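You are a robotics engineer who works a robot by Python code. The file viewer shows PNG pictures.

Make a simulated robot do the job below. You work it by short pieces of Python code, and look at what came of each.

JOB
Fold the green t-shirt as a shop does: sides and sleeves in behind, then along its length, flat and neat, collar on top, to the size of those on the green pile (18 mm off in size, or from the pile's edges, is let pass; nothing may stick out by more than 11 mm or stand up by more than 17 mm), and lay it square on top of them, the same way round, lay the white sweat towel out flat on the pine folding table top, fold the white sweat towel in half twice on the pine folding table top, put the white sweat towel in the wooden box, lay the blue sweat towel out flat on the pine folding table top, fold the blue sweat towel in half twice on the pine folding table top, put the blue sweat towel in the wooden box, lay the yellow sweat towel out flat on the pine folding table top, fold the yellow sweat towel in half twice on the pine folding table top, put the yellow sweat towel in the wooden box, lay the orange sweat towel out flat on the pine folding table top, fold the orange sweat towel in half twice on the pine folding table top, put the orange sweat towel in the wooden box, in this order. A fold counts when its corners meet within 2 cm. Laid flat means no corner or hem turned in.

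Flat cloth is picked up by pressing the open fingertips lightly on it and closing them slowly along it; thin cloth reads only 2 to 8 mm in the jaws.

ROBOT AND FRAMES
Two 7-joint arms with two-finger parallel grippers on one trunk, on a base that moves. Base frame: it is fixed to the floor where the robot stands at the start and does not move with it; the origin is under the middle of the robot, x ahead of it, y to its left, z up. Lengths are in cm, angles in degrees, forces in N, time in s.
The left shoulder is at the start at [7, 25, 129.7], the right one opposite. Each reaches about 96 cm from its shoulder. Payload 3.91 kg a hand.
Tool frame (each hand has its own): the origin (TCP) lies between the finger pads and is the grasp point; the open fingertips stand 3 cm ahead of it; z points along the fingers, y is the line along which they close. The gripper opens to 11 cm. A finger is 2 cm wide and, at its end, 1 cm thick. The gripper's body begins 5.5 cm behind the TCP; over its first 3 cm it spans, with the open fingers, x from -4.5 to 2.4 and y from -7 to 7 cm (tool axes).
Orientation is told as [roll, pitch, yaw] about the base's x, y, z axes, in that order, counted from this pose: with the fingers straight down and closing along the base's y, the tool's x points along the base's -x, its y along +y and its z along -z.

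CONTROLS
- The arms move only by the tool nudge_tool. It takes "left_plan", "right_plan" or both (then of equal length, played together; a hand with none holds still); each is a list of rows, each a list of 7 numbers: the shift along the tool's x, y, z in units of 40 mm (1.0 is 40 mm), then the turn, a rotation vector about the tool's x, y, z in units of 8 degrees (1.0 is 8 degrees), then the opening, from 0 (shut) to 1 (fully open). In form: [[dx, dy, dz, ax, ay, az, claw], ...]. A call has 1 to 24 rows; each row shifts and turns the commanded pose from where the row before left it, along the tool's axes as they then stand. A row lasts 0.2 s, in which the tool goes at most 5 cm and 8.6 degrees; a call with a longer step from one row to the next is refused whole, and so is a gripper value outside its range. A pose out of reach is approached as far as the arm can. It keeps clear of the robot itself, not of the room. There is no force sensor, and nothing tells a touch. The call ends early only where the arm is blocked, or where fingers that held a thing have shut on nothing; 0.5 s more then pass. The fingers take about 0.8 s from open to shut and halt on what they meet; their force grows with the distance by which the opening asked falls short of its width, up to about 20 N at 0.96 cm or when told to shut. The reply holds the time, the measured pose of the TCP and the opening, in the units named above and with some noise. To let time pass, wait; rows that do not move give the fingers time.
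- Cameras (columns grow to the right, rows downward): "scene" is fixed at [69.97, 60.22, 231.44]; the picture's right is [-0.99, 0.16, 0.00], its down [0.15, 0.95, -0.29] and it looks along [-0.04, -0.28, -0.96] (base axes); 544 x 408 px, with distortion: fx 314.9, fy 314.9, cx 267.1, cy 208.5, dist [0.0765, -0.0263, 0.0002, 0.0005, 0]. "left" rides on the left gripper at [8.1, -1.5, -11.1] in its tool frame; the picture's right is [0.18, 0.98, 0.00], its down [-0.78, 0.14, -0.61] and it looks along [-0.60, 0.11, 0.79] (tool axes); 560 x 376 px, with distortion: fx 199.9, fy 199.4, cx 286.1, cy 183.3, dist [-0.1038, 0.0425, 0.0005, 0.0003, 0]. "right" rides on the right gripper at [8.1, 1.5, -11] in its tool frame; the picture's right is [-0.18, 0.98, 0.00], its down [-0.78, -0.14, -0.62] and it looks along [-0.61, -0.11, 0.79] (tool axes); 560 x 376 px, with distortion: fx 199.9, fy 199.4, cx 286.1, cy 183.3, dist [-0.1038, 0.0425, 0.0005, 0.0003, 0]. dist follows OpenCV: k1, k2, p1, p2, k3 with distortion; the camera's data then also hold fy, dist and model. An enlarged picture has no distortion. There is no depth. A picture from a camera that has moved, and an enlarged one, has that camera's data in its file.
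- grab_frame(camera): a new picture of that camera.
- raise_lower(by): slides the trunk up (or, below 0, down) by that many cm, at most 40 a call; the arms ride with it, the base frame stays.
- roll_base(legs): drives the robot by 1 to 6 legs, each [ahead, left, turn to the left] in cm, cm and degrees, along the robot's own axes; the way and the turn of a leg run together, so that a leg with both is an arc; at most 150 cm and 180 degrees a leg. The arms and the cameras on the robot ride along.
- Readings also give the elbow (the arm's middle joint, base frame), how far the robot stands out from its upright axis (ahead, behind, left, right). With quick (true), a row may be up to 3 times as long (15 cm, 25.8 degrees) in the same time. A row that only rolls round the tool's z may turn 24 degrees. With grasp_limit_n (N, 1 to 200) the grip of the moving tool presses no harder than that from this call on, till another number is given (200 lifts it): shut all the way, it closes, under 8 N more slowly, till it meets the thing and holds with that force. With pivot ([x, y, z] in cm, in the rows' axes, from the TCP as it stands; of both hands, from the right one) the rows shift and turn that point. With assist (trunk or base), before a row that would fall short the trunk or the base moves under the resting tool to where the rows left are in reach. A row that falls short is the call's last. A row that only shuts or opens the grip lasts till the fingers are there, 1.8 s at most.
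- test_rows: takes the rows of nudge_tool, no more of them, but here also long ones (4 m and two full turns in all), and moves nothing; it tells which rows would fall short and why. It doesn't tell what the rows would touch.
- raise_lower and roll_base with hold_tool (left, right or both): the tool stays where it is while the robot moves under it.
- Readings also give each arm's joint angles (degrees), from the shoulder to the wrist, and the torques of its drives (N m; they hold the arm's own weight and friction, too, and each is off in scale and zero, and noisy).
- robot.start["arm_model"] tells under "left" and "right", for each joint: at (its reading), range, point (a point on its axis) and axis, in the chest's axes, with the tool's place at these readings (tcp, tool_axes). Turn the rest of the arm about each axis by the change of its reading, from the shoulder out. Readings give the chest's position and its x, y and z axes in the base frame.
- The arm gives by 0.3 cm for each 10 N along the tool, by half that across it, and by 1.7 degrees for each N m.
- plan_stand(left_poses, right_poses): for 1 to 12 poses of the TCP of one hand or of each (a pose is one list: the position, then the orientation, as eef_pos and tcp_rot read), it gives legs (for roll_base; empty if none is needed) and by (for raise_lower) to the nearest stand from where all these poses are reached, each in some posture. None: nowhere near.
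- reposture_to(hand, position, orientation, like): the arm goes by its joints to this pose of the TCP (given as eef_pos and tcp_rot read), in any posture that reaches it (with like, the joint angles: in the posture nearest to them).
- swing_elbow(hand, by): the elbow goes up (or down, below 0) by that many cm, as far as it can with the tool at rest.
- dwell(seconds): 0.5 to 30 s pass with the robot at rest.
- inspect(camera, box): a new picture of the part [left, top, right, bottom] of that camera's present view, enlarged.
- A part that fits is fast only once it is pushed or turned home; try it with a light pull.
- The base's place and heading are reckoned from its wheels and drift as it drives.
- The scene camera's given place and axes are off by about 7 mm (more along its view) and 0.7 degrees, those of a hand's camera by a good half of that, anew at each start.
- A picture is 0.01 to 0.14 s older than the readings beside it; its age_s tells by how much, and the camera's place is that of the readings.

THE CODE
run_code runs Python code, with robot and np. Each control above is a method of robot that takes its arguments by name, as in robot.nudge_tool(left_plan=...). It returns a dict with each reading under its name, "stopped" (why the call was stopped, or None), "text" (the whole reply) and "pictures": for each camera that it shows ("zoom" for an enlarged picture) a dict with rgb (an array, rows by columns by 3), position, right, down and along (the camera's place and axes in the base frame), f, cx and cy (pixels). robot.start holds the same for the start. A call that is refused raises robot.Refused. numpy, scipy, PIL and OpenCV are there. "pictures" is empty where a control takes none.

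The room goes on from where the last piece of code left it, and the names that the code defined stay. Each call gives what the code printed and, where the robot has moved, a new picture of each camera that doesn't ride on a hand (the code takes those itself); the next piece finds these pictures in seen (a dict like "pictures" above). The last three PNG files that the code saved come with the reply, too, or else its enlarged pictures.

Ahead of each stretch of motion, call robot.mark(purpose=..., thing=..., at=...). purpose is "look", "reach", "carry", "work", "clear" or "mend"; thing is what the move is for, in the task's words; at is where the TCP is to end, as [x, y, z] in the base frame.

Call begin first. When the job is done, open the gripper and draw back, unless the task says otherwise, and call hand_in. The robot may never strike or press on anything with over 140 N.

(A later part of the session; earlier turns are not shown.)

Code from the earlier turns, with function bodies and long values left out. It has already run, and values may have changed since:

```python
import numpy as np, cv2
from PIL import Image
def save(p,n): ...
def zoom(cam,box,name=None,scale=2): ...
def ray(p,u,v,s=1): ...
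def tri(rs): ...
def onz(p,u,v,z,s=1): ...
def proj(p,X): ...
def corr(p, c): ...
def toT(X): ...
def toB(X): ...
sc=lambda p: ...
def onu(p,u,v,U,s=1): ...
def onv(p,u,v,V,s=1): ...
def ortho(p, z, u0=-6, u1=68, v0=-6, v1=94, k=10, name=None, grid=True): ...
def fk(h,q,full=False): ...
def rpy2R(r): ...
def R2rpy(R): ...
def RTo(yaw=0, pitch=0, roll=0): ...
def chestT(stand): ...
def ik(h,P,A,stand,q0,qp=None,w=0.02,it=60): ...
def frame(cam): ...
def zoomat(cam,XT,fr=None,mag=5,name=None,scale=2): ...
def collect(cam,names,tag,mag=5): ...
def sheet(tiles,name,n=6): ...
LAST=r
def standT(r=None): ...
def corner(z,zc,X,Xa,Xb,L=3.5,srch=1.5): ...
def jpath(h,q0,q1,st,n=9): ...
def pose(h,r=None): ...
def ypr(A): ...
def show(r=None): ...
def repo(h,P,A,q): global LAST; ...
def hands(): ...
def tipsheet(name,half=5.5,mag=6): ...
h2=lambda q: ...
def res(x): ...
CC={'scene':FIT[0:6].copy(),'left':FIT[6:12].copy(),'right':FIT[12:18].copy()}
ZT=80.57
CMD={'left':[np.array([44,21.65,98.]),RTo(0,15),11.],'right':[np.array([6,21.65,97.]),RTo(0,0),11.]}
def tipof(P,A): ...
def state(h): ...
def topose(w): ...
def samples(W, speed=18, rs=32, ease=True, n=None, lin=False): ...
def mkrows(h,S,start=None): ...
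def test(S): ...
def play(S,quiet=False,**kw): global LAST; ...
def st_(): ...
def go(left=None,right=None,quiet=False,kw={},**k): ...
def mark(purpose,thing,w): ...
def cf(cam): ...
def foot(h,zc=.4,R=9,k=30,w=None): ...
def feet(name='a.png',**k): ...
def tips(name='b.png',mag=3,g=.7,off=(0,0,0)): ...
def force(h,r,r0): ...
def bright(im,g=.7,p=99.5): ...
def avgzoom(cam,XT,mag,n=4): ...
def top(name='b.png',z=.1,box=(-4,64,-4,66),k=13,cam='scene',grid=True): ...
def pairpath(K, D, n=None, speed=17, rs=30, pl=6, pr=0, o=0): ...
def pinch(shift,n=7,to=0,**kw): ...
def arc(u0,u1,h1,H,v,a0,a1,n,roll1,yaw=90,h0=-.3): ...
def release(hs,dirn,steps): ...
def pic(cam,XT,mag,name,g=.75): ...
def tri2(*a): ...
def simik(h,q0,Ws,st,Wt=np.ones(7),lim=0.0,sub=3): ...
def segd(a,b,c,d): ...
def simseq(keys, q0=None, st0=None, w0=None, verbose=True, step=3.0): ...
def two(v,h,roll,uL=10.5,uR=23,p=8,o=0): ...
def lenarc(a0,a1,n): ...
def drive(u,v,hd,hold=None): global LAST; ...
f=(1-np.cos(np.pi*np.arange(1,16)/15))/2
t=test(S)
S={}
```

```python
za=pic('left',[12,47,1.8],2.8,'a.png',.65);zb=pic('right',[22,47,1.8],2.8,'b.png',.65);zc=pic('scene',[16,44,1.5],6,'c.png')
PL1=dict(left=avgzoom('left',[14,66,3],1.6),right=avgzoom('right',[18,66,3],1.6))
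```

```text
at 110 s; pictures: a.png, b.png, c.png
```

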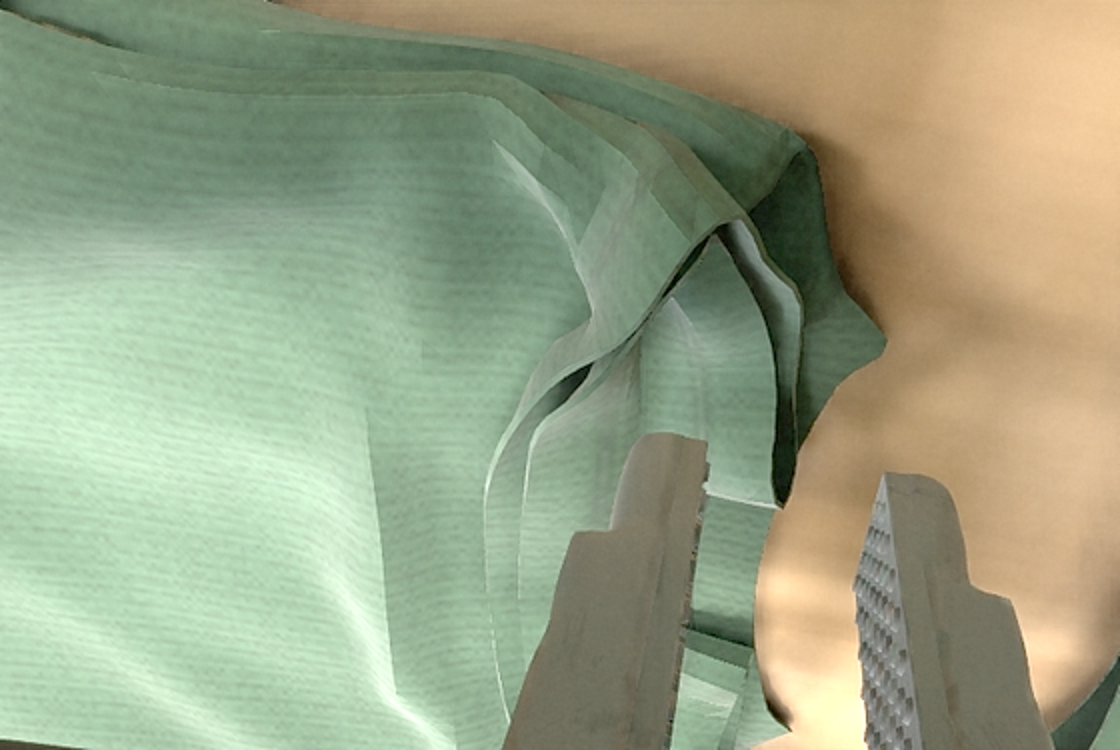

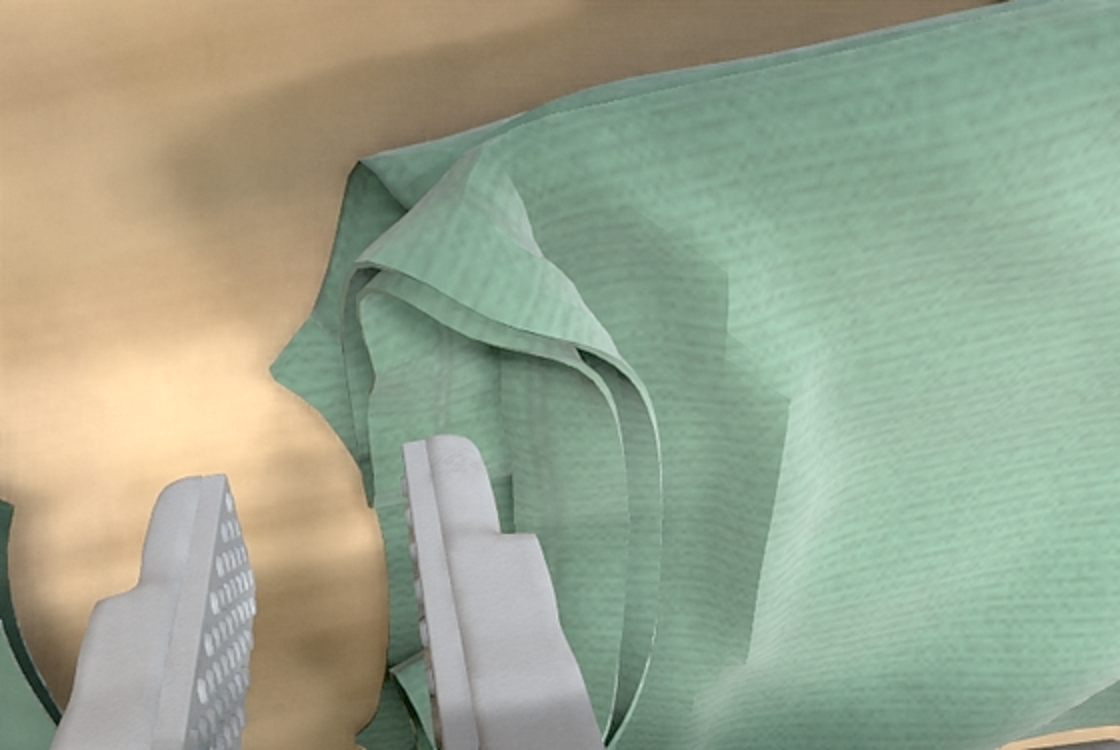

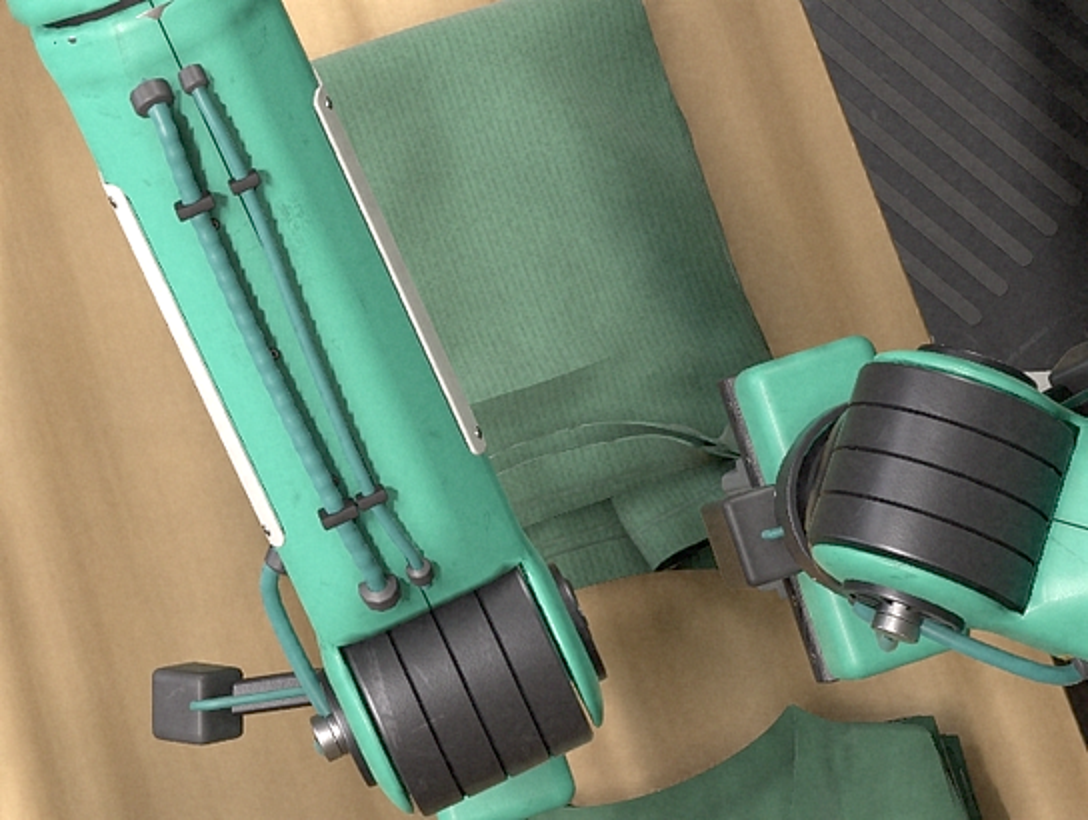

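```python
def curve_tri(z1,q,z2,poly):
    o,d=ray(z1,*q,2);best=[]
    poly=np.array(poly,float);pp=np.vstack([np.linspace(a,b,30) for a,b in zip(poly[:-1],poly[1:])])
    for hh in np.arange(-1,6,.05):
        X=o+d*(ZT+hh-o[2])/d[2];u=proj(z2,X)[0]*2+.5;best.append((np.linalg.norm(pp-u,axis=1).min(),*(toT(X)-[0,0,ZT])))
    return np.array(min(best))
outer=[(490,455),(540,436),(595,422),(650,421),(700,433),(725,443)]
for q in[(486,500),(486,580),(495,660)]: print('L edge',curve_tri(za,q,zc,outer))
for q in[(661,480),(657,620),(635,700)]: print('R edge',curve_tri(zb,q,zc,outer))
print('flap corner',*tri2((za,(785,505)),(zc,(660,570))))
print('nearcorner',*tri2((za,(735,220)),(zb,(393,668))))
for q in[(370,450),(385,640)]: print('crease',curve_tri(za,q,zc,[(470,403),(540,380),(610,358)]))
```

```text
L edge [ 0.34 16.71 44.27 -0.55]
L edge [ 0.64 18.64 44.44  0.1 ]
L edge [19.14 19.06 45.38  2.35]
R edge [ 3.69 18.79 44.37  0.9 ]
R edge [ 0.35 15.38 44.56  1.7 ]
R edge [ 0.6  13.08 45.1   2.  ]
flap corner [13.9  51.06  1.27] [0.24 0.24]
nearcorner [10.16 49.84 -3.81] [0.9 0.9]
crease [ 0.52 14.8  42.33  1.1 ]
crease [ 8.38 19.13 42.78  2.35]
at 110 s; pictures: none, as the robot has not moved
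```

```python
W={'left':[[14,46,5.8,0,6,-2,.5],[16.5,42.4,3.6,0,6,0,0],[16.5,42.3,1.5,0,6,0,0]],
   'right':[[26,40,8,180,6,-5,3],[27,31,8,180,6,-16,3.5],[27,28,8,180,6,-20,3.5]]}
S=samples(W,speed=14);t=test(S);print(t)
if t.startswith('every'):
    mark('mend','green t-shirt',[16.5,51,1.5,0,6,0]);play(S);za=pic('left',[16,45,1.8],2.8,'a.png',.65);_=top('b.png',box=(0,36,20,60),k=22,z=1)
```

```text
left 12 rows, max step 1.7 0.7
right 12 rows, max step 2.7 3.3
every row is in reach
t 114.0 chest z 129.59
  left tip [16.45 42.5   1.48] err [-0.06  0.21 -0.02] [-0.1  6.1 -0.1] open 0.0 q [ 44  20 -76 101  44 -90  43] el [-14  67 103] tq [16.1 -1.1  8.8  8.  -0.2  0.2  0. ]
  right tip [26.86 28.17  7.98] err [-0.13  0.18 -0.02] [-179.8    6.1  -20. ] open 3.37 q [  88   50 -120  115   76  -41  -81] el [ 33 -12 127] tq [17.5  0.5  9.   1.6  0.1  0.4  0. ]
at 115 s; pictures: scene, a.png, b.png
```

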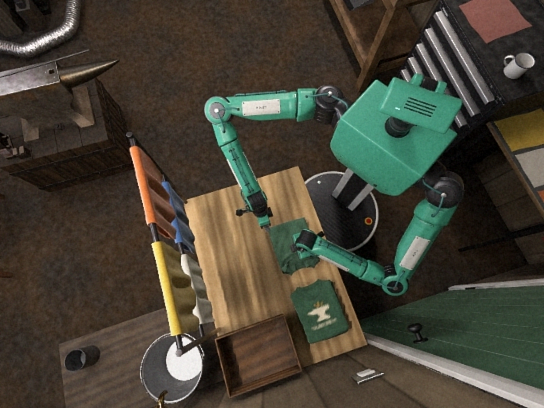

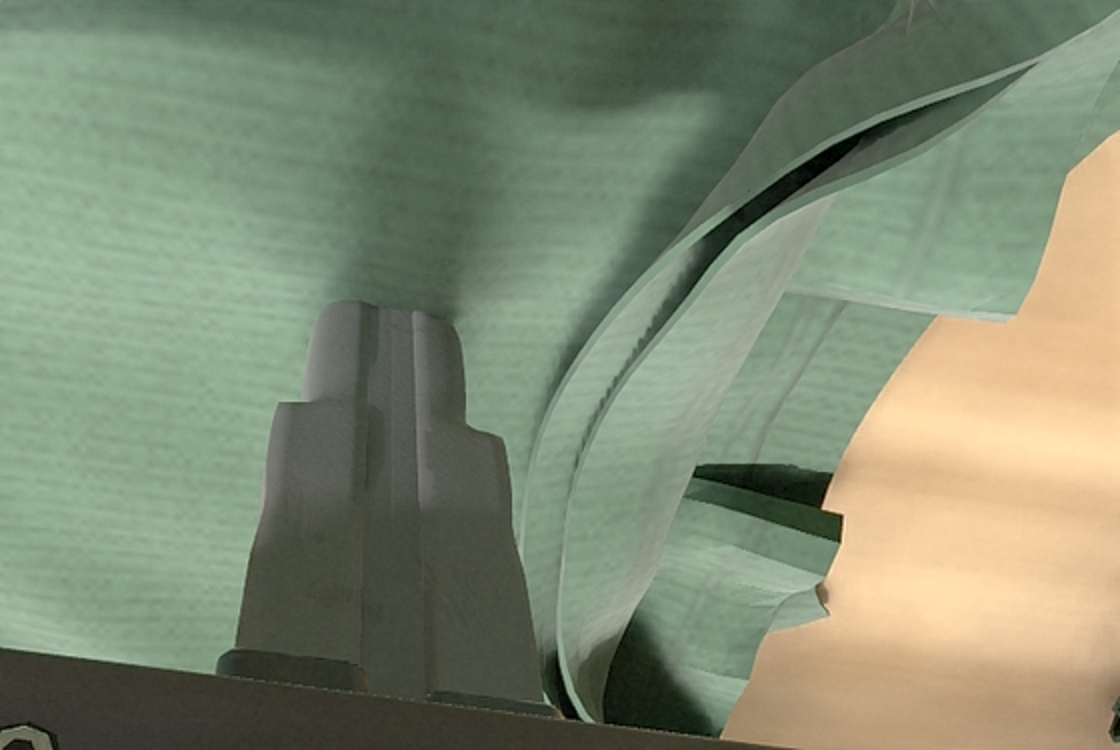

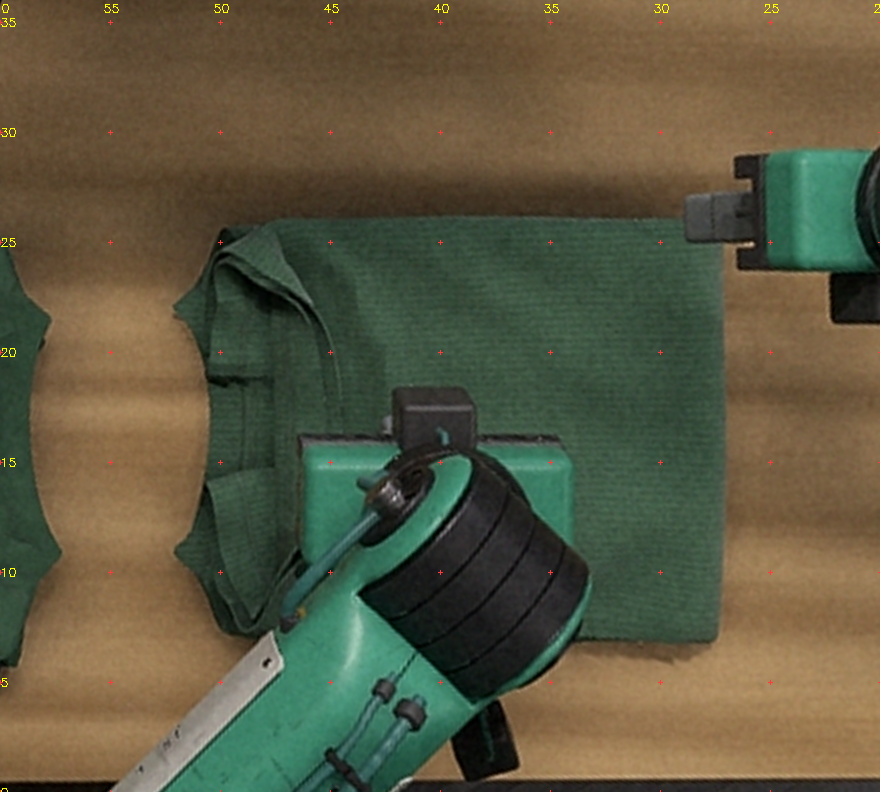

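```python
go(left=[[16.5,46,1.5,0,6,0,0],[16.5,50.3,1.5,0,6,0,0],[16,51,3.5,0,6,0,0],[15,49.5,6,0,6,3,1]],speed=6)
za=pic('left',[16,46,1.8],2.2,'a.png',.65);_=top('b.png',box=(0,36,20,60),k=22,z=1);zb=pic('right',[18,44,1.8],3,'c.png',.65)
```

```text
t 118.4 chest z 129.66
  left tip [14.88 49.7   6.  ] err [-0.11  0.21  0.  ] [0.1 5.9 2.8] open 0.99 q [ 48  28 -73 107  48 -93  41] el [-17  71 106] tq [15.6  0.7  9.3  7.  -0.2  0.2 -0. ]
  right tip [26.89 28.2   7.99] err [-0.11  0.2  -0.01] [-179.8    6.1  -20. ] open 3.37 q [  87   50 -120  115   76  -41  -81] el [ 33 -12 127] tq [18.3 -0.1  9.4  2.1  0.2  0.4 -0. ]
at 118 s; pictures: scene, a.png, b.png, c.png
```

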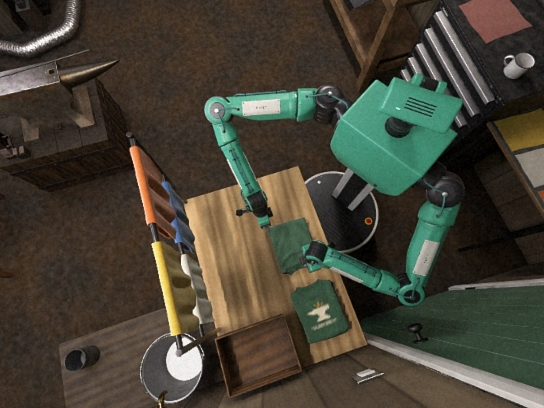

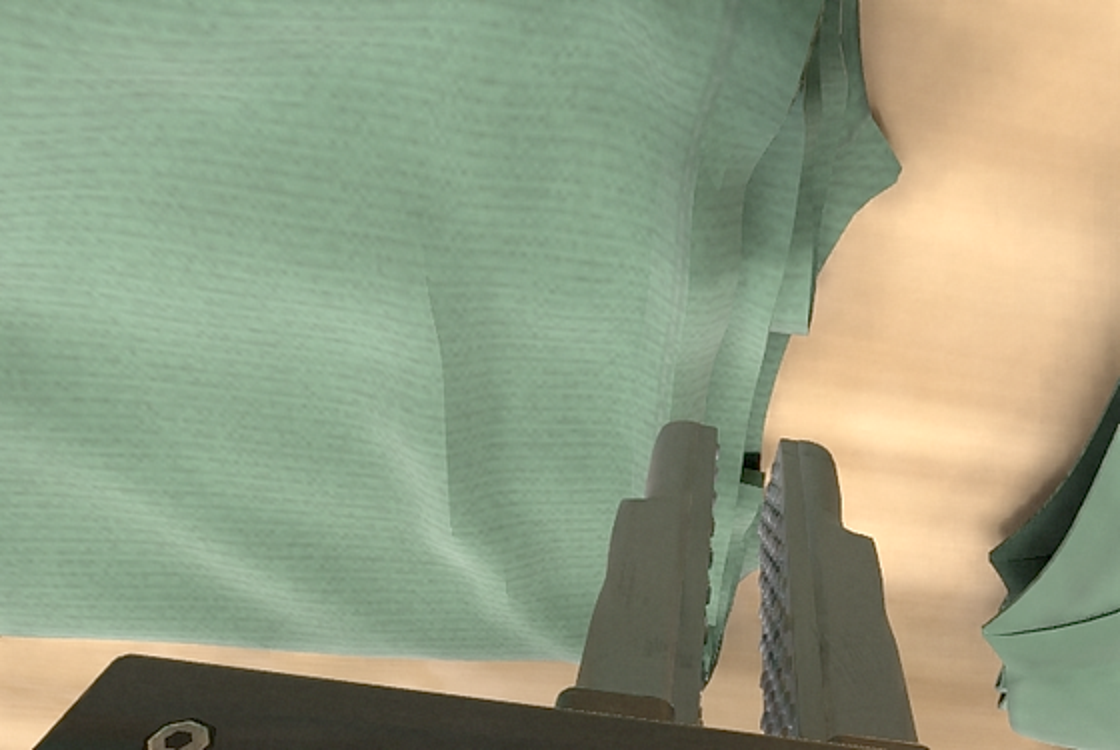

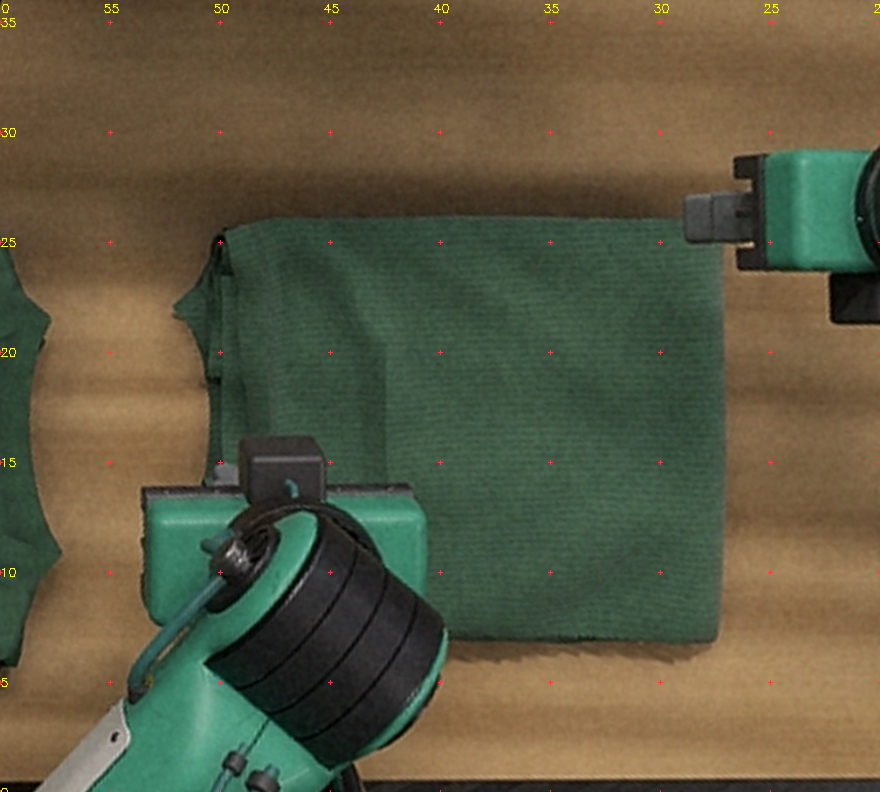

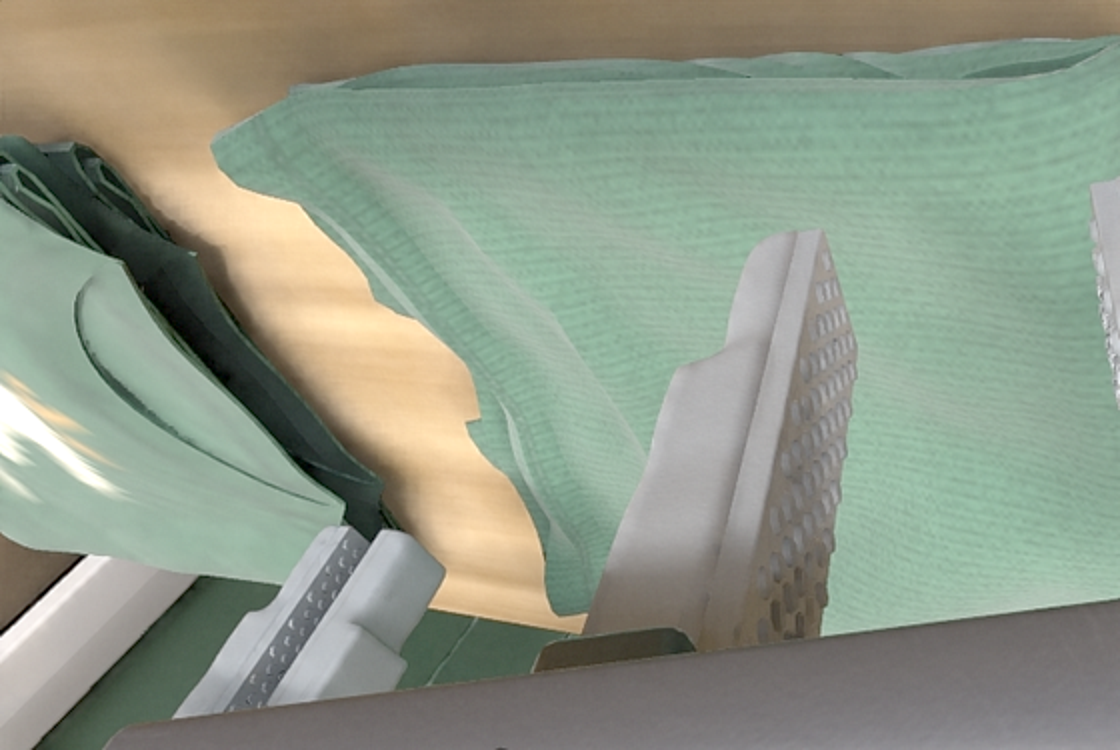

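```python
tw=lambda v,h,r:two(v,h,r,uL=9.8,uR=23.4,p=4)
for C in[(-25,23,48,130),(-25,22,55,130),(-26,24,58,130),(-27,26,62,130)]:
    print(C)
    simseq([('over',*tw(27,6,25),None),('grasp',*tw(27,.5,28),None),('hang',*tw(48,26,15),None),('baseC',None,None,C),('touch',*tw(60,22,12),None),('lay',*tw(80,5,4),None),('sweep',*tw(82,5,18),None),('off',*tw(76,14,18),None)])
z=pic('right',[25,28,.5],4,'a.png',.65)
```

```text
(-25, 23, 48, 130)
over     err  0.0 gap  16 Lelv  70 L [  59   -7 -104  101   51 -112   81] [  1  54 109] R [  81   53 -120  120   59  -37  -69] [ 32 -14 125]
grasp    err  0.0 gap  16 Lelv  53 L [  56   -9 -109   94   47 -108   80] [  1  52 107] R [  73   51 -120  114   51  -30  -67] [ 32 -13 121]
hang     err  0.0 gap  16 Lelv  75 L [  77   26  -81  124   72 -111   63] [ -9  75 122] R [ 100   23 -105  101   96  -62  -72] [ 34   7 136]
baseC    err  0.0 gap  17 Lelv  75 L [  79    1  -85  111   70 -110   58] [-11  73 122] R [ 105   54 -112  122   89  -62  -64] [ 38   9 136]
touch    err  0.0 gap  17 Lelv  79 L [  77   16  -85  108   67 -100   42] [-20  79 121] R [  99   35 -111  102   93  -61  -66] [ 37  22 134]
lay      err  0.0 gap  16 Lelv  81 L [ 66  26 -87  79  66 -75   7] [-28  80 115] R [  76   -7 -108   28  102  -67  -98] [ 19  44 120]
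sweep    err  0.0 gap  17 Lelv  80 L [ 68  25 -92  82  52 -76  17] [-27  80 116] R [  77    1 -108   43   98  -50  -90] [ 24  41 120]
off      err  0.0 gap  17 Lelv  81 L [ 73  26 -90  95  56 -88  24] [-26  81 119] R [  88   14 -110   70   95  -51  -76] [ 31  35 128]
(-25, 22, 55, 130)
over     err  0.0 gap  16 Lelv  70 L [  59   -7 -104  101   51 -112   81] [  1  54 109] R [  81   53 -120  120   59  -37  -69] [ 32 -14 125]
grasp    err  0.0 gap  16 Lelv  53 L [  56   -9 -109   94   47 -108   80] [  1  52 107] R [  73   51 -120  114   51  -30  -67] [ 32 -13 121]
hang     err  0.0 gap  16 Lelv  75 L [  77   26  -81  124   72 -111   63] [ -9  75 122] R [ 100   23 -105  101   96  -62  -72] [ 34   7 136]
baseC    err  0.0 gap  17 Lelv  74 L [  79   -4  -85  106   69 -108   52] [-15  71 123] R [ 107   63 -114  126   88  -64  -62] [ 39   9 135]
touch    err  0.0 gap  17 Lelv  76 L [ 78   9 -86 102  66 -98  36] [-22  76 122] R [ 100   44 -113  106   91  -61  -63] [ 38  23 135]
lay      err  0.0 gap  17 Lelv  77 L [ 68  16 -88  70  67 -75   1] [-28  77 115] R [  78    5 -109   41  102  -64  -90] [ 24  44 121]
sweep    err  0.0 gap  17 Lelv  77 L [ 69  16 -93  73  54 -75  11] [-27  77 116] R [  78   11 -109   52   96  -48  -84] [ 27  41 121]
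off      err  0.0 gap  17 Lelv  78 L [ 75  17 -91  88  57 -86  19] [-27  78 120] R [  89   24 -112   76   93  -50  -71] [ 33  36 129]
(-26, 24, 58, 130)
over     err  0.0 gap  16 Lelv  70 L [  59   -7 -104  101   51 -112   81] [  1  54 109] R [  81   53 -120  120   59  -37  -69] [ 32 -14 125]
grasp    err  0.0 gap  16 Lelv  53 L [  56   -9 -109   94   47 -108   80] [  1  52 107] R [  73   51 -120  114   51  -30  -67] [ 32 -13 121]
hang     err  0.0 gap  16 Lelv  75 L [  77   26  -81  124   72 -111   63] [ -9  75 122] R [ 100   23 -105  101   96  -62  -72] [ 34   7 136]
baseC    err  0.0 gap  17 Lelv  74 L [  80  -10  -86  102   69 -107   51] [-15  71 123] R [ 108   72 -115  130   87  -66  -64] [ 38   8 134]
touch    err  0.0 gap  17 Lelv  76 L [ 78   3 -87  99  66 -98  36] [-22  76 122] R [ 102   51 -114  111   90  -61  -63] [ 39  23 134]
lay      err  0.0 gap  17 Lelv  78 L [ 68  10 -89  67  67 -75   2] [-28  77 115] R [  80   15 -111   53  101  -61  -85] [ 27  45 123]
sweep    err  0.0 gap  17 Lelv  77 L [ 69  10 -95  71  54 -75  11] [-27  77 116] R [  80   20 -111   61   94  -46  -79] [ 29  42 123]
off      err  0.0 gap  17 Lelv  78 L [ 75  10 -92  85  57 -86  19] [-27  78 120] R [  90   31 -113   83   91  -49  -69] [ 34  36 130]
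(-27, 26, 62, 130)
over     err  0.0 gap  16 Lelv  70 L [  59   -7 -104  101   51 -112   81] [  1  54 109] R [  81   53 -120  120   59  -37  -69] [ 32 -14 125]
grasp    err  0.0 gap  16 Lelv  53 L [  56   -9 -109   94   47 -108   80] [  1  52 107] R [  73   51 -120  114   51  -30  -67] [ 32 -13 121]
hang     err  0.0 gap  16 Lelv  75 L [  77   26  -81  124   72 -111   63] [ -9  75 122] R [ 100   23 -105  101   96  -62  -72] [ 34   7 136]
baseC    err  0.0 gap  17 Lelv  74 L [  80  -17  -87   97   68 -106   50] [-16  70 124] R [ 110   83 -115  133   86  -69  -67] [ 37   7 131]
touch    err  0.0 gap  17 Lelv  76 L [ 78  -4 -88  94  66 -98  35] [-23  76 122] R [ 103   61 -116  116   88  -62  -63] [ 38  22 134]
lay      err  0.0 gap  17 Lelv  77 L [ 68   3 -90  63  67 -75   1] [-28  76 115] R [  82   24 -113   63  100  -58  -81] [ 29  46 124]
sweep    err  0.0 gap  17 Lelv  77 L [ 70   2 -96  66  55 -74  11] [-27  77 116] R [  82   29 -114   70   91  -43  -75] [ 31  43 124]
off      err  0.0 gap  17 Lelv  78 L [ 75   3 -93  81  58 -86  19] [-27  78 120] R [  92   40 -115   90   88  -48  -66] [ 35  37 130]
at 118 s; pictures: a.png
```

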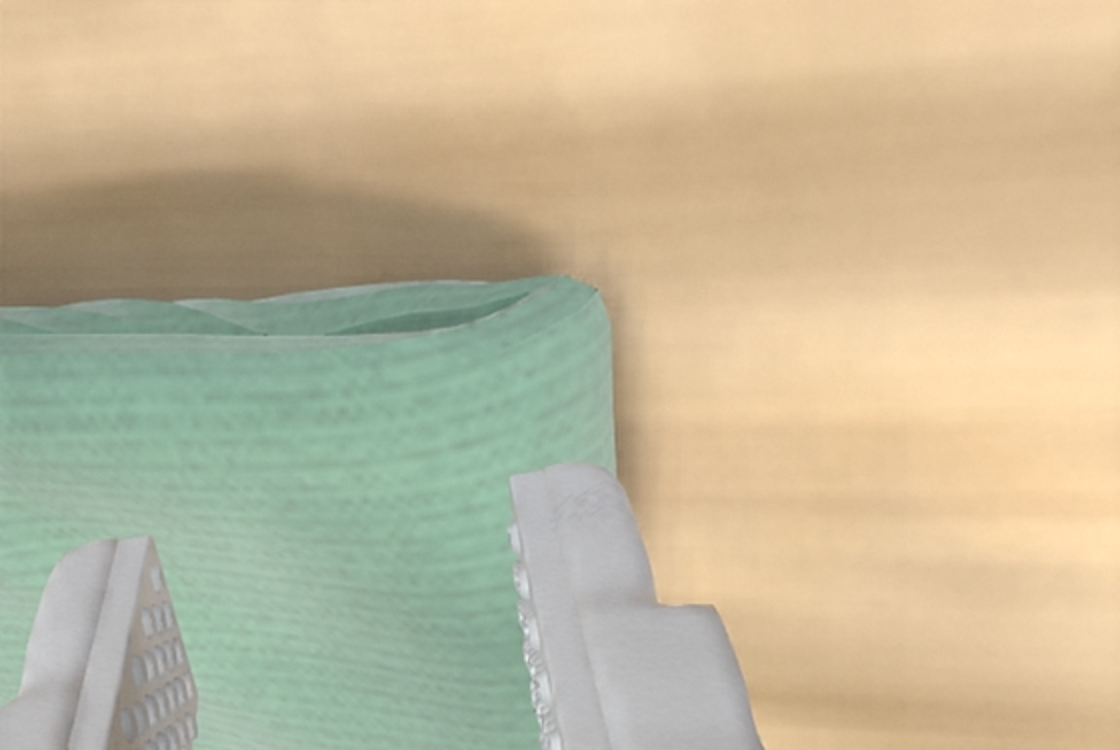

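```python
W={'left':[[11,40,7,0,5,12,2.5],[9.8,29,5,0,4,26,3.4],[9.8,28.3,2.4,0,4,28,3.4]],
   'right':[[26,27.8,7.5,180,5,-23,3.4],[23.8,28,5,180,4,-27,3.4],[23.5,28,2.4,180,4,-28,3.4]]}
S=samples(W,speed=14);t=test(S);print(t)
if t.startswith('every'):
    mark('reach','green t-shirt',S['left'][-1]);play(S);feet(zc=.2);tips(mag=3)
```

```text
left 12 rows, max step 3.2 3.6
right 12 rows, max step 1.6 1.0
every row is in reach
t 121.3 chest z 129.64
  left tip [ 9.65 28.46  2.41] err [-0.15  0.16  0.01] [-0.1  4.  28.1] open 3.41 q [  64  -10 -113   98   55 -104   86] el [  3  54 112] tq [14.2 -4.8  9.8  5.5 -0.2 -0.4  0. ]
  right tip [23.32 28.18  2.45] err [-0.19  0.19  0.06] [-180.     3.8  -27.8] open 3.37 q [  75   51 -119  116   52  -32  -67] el [ 31 -13 122] tq [16.6  2.7  8.2  3.7  0.   0.4  0. ]
Traceback (most recent call last):
  File "code58", line 6, in <module>
    mark('reach','green t-shirt',S['left'][-1]);play(S);feet(zc=.2);tips(mag=3)
                                                        ~~~~^^^^^^^
  File "code20", line 16, in feet
    def feet(name='a.png',**k): sheet([foot('left',**k),foot('right',**k)],name,2)
                                ~~~~~^^^^^^^^^^^^^^^^^^^^^^^^^^^^^^^^^^^^^^^^^^^^^
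  File "code11", line 50, in sheet
    Image.fromarray(np.vstack([np.hstack(tiles[i:i+n]) for i in range(0,len(tiles),n)])).save(name)
                               ~~~~~~~~~^^^^^^^^^^^^^^
ValueError: all the input array dimensions except for the concatenation axis must match exactly, but along dimension 0, the array at index 0 has size 540 and the array at index 1 has size 541
at 121 s; pictures: scene, 378_zoom.png, 380_zoom.png
```

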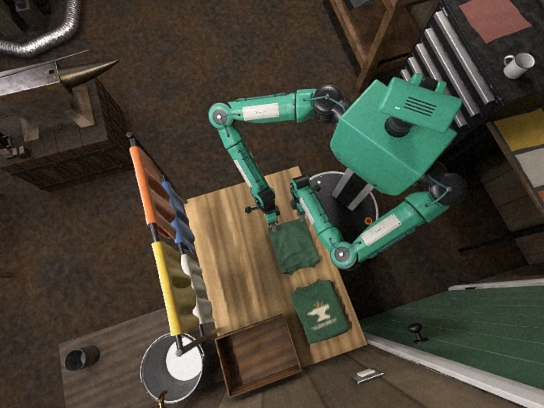

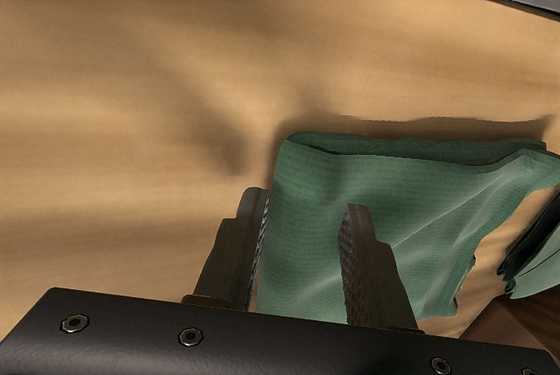

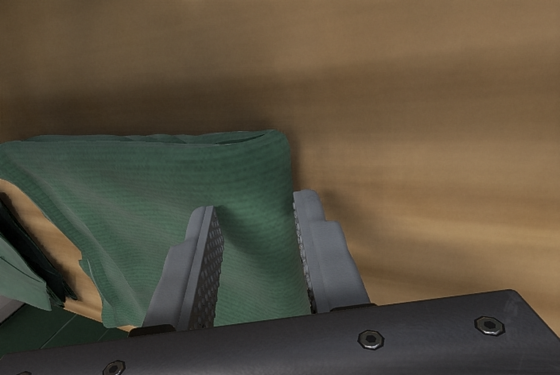

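```python
def resync():
    for h in CMD: CMD[h]=[pose(h)[0],CMD[h][1],CMD[h][2]]
resync()
def feet(name='a.png',**k): sheet([foot(h,**k)[:538,:538] for h in('left','right')],name,2)
feet(zc=.2)
za=pic('left',[8,28,.3],4,'b.png',.65);zb=pic('right',[25,28,.3],4,'c.png',.65)
```

```text
at 121 s; pictures: a.png, b.png, c.png
```

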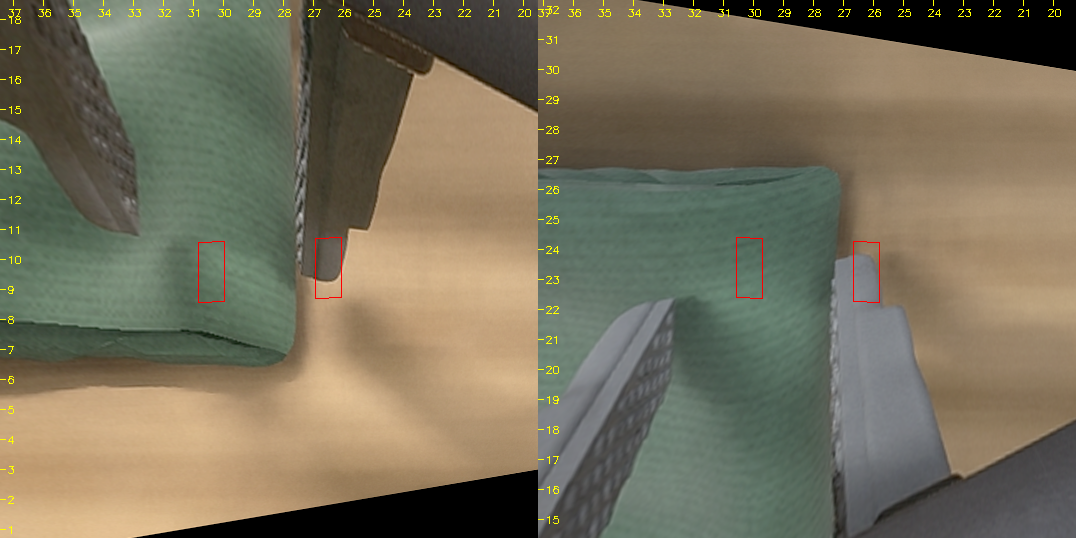

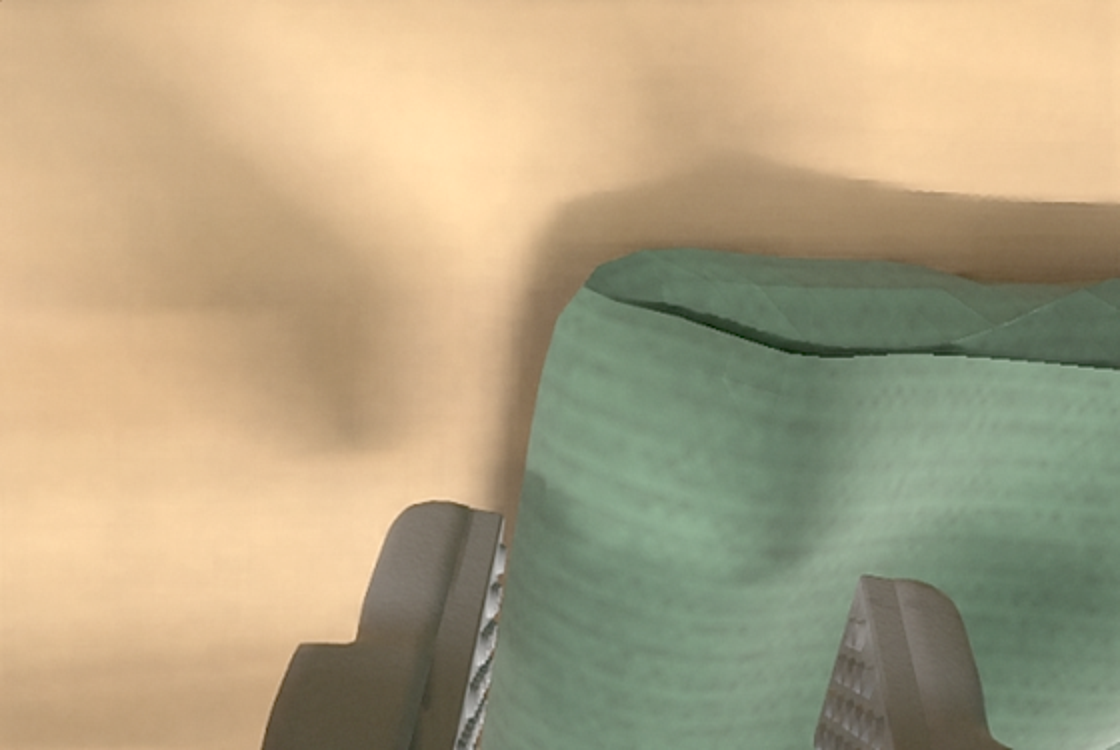

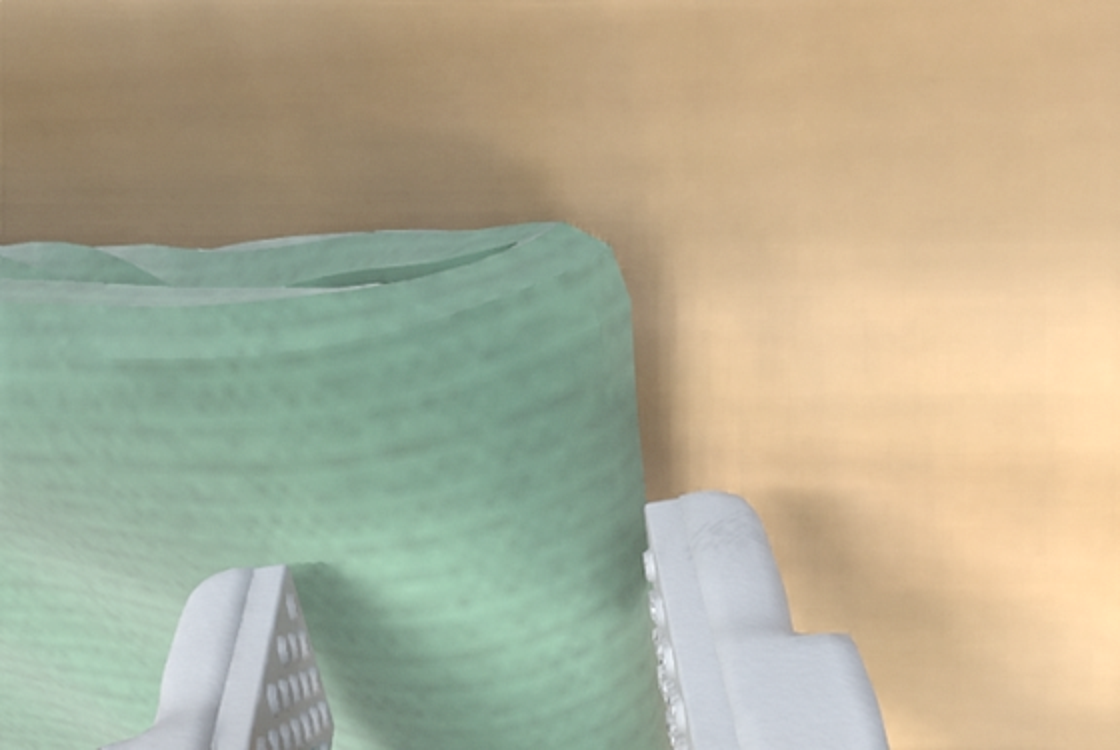

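```python
r0=LAST
go(left=[[9.65,28.6,1.2,0,4,28,3.4],[9.65,28.8,.85,0,4,28,3.4],[9.65,29.9,.8,0,4,28,3.4]],right=[[23.5,28.3,1.2,180,4,-28,3.4],[23.5,28.5,.85,180,4,-28,3.4],[23.5,29.6,.8,180,4,-28,3.4]],speed=3)
print([force(h,LAST,r0) for h in('left','right')]);tips(mag=4)
```

```text
t 123.3 chest z 129.64
  left tip [ 9.7  29.83  0.83] err [ 0.04 -0.07  0.03] [-0.2  4.  28. ] open 3.41 q [  64   -8 -114   97   54 -102   85] el [  2  55 112] tq [15.1 -4.5  9.5  5.7 -0.2 -0.5  0. ]
  right tip [23.6  29.55  0.77] err [ 0.1  -0.04 -0.02] [-180.     3.9  -27.8] open 3.37 q [  74   48 -118  113   52  -32  -66] el [ 32 -11 121] tq [16.9  2.7  8.3  3.7 -0.1  0.5  0.1]
[np.float64(-0.9961884144404384), np.float64(-0.45197406381055105)]
at 123 s; pictures: scene, b.png
```

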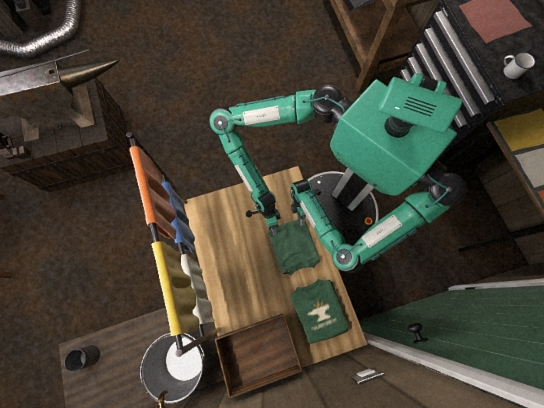

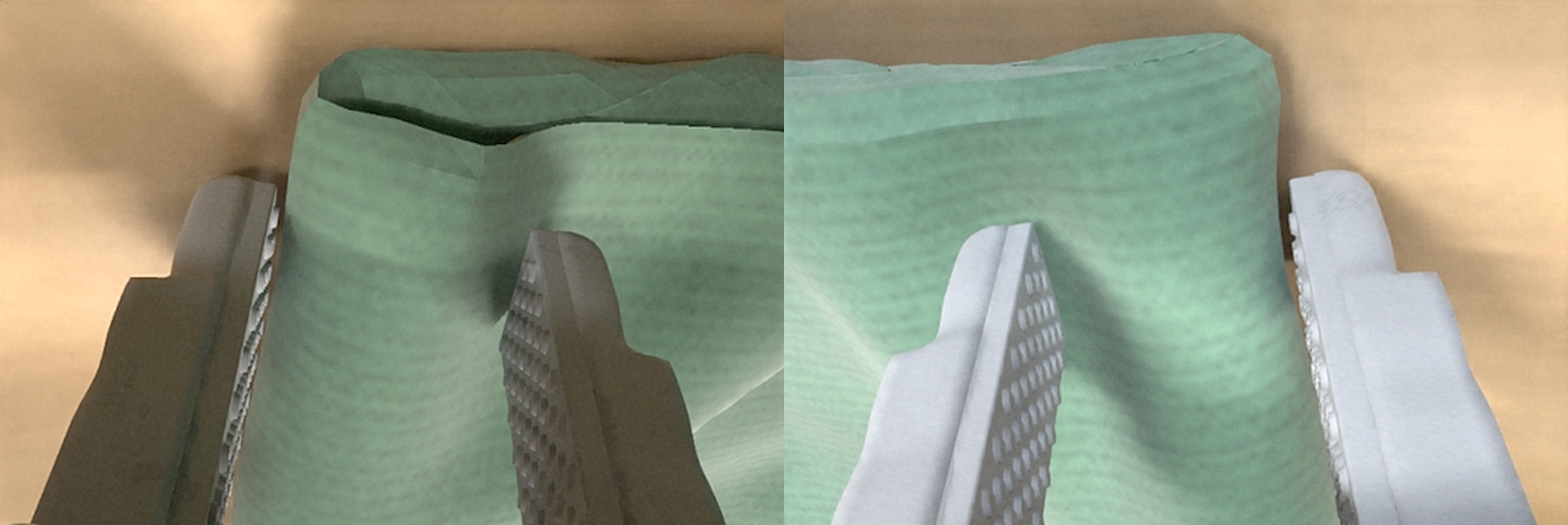

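```python
S={}
for h,sg in(('left',1),('right',-1)):
    w=state(h);av=w[1]-1.95*np.cos(np.radians(28));rows=[]
    for o,th in[(3.3,26),(3.15,22.5),(3,19),(2.7,17),(2.3,17),(1.9,18),(1.5,20),(1.1,22),(.6,23),(0,24)]:
        g=max(o,.8)+.5;az=-.55+np.sin(np.radians(th))-.12
        rows.append([w[0],av+g/2*np.cos(np.radians(th)),az+g/2*np.sin(np.radians(th)),w[3],w[4],sg*th,o])
    S[h]=np.array(rows)
mark('carry','green t-shirt',[9.8,80,5,0,4,4]);play(S)
print([force(h,LAST,r0) for h in('left','right')]);tips(mag=4)
```

```text
t 125.8 chest z 129.58
  left tip [ 9.74 28.76  0.13] err [ 0.07 -0.03  0.12] [-0.2  4.3 24.3] open 0.79 q [  63   -7 -114   97   53  -99   84] el [  2  55 111] tq [13.5 -5.5  8.8  5.3 -0.   0.3  0. ]
  right tip [23.57 28.57  0.26] err [0.08 0.08 0.24] [-179.7    3.9  -24.5] open 0.9 q [  76   48 -121  113   54  -33  -67] el [ 32 -10 122] tq [14.4  2.6  5.5  1.9  0.3 -0.3  0. ]
[np.float64(2.213781673501014), np.float64(6.909436107673166)]
at 126 s; pictures: scene, b.png
```

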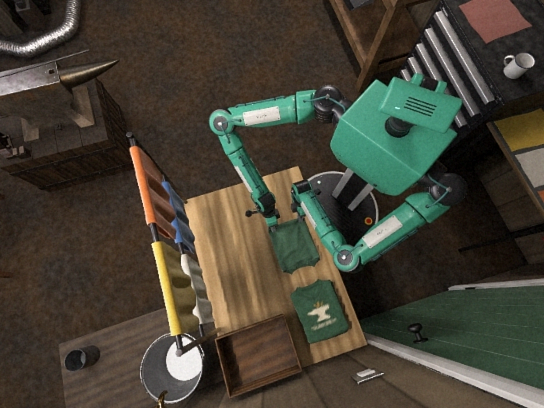

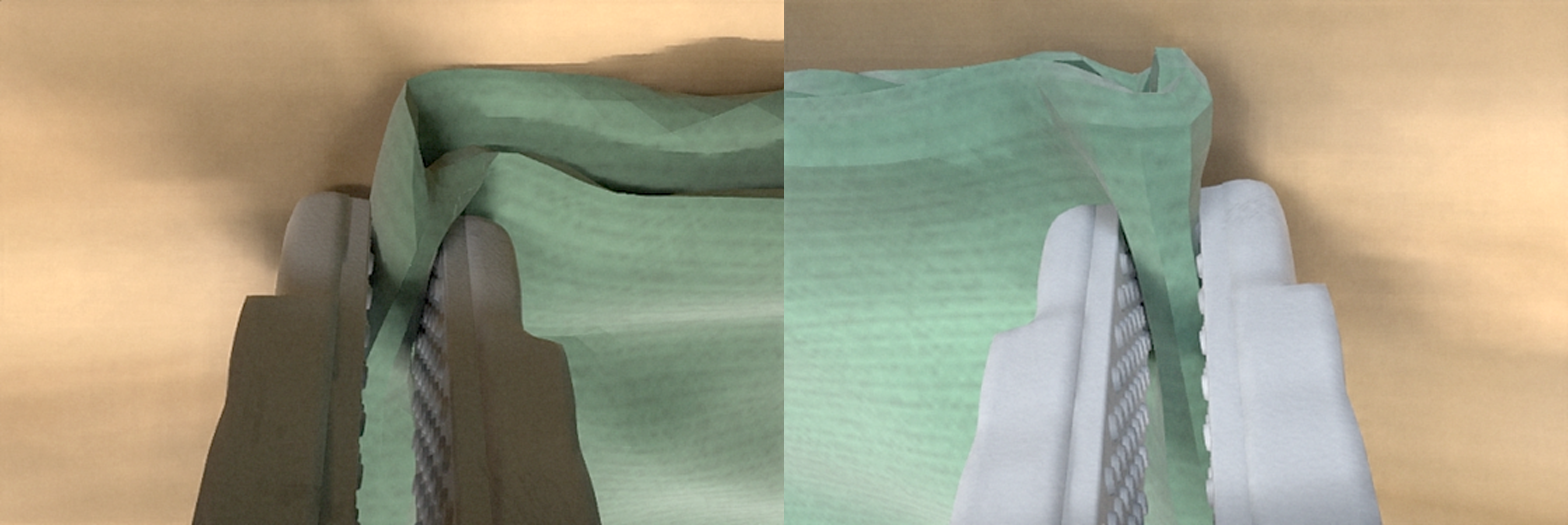

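```python
_=top('a.png',box=(0,32,22,86),k=20,z=.0)
zs_=pic('scene',[15,69,3],5,'b.png',.8)
zl=corr(PL1['left'],CC['left']);Image.fromarray(bright(zl['rgb'],.7)).resize((1120,750),Image.BICUBIC).save('c.png')
```

```text
at 126 s; pictures: a.png, b.png, c.png
```

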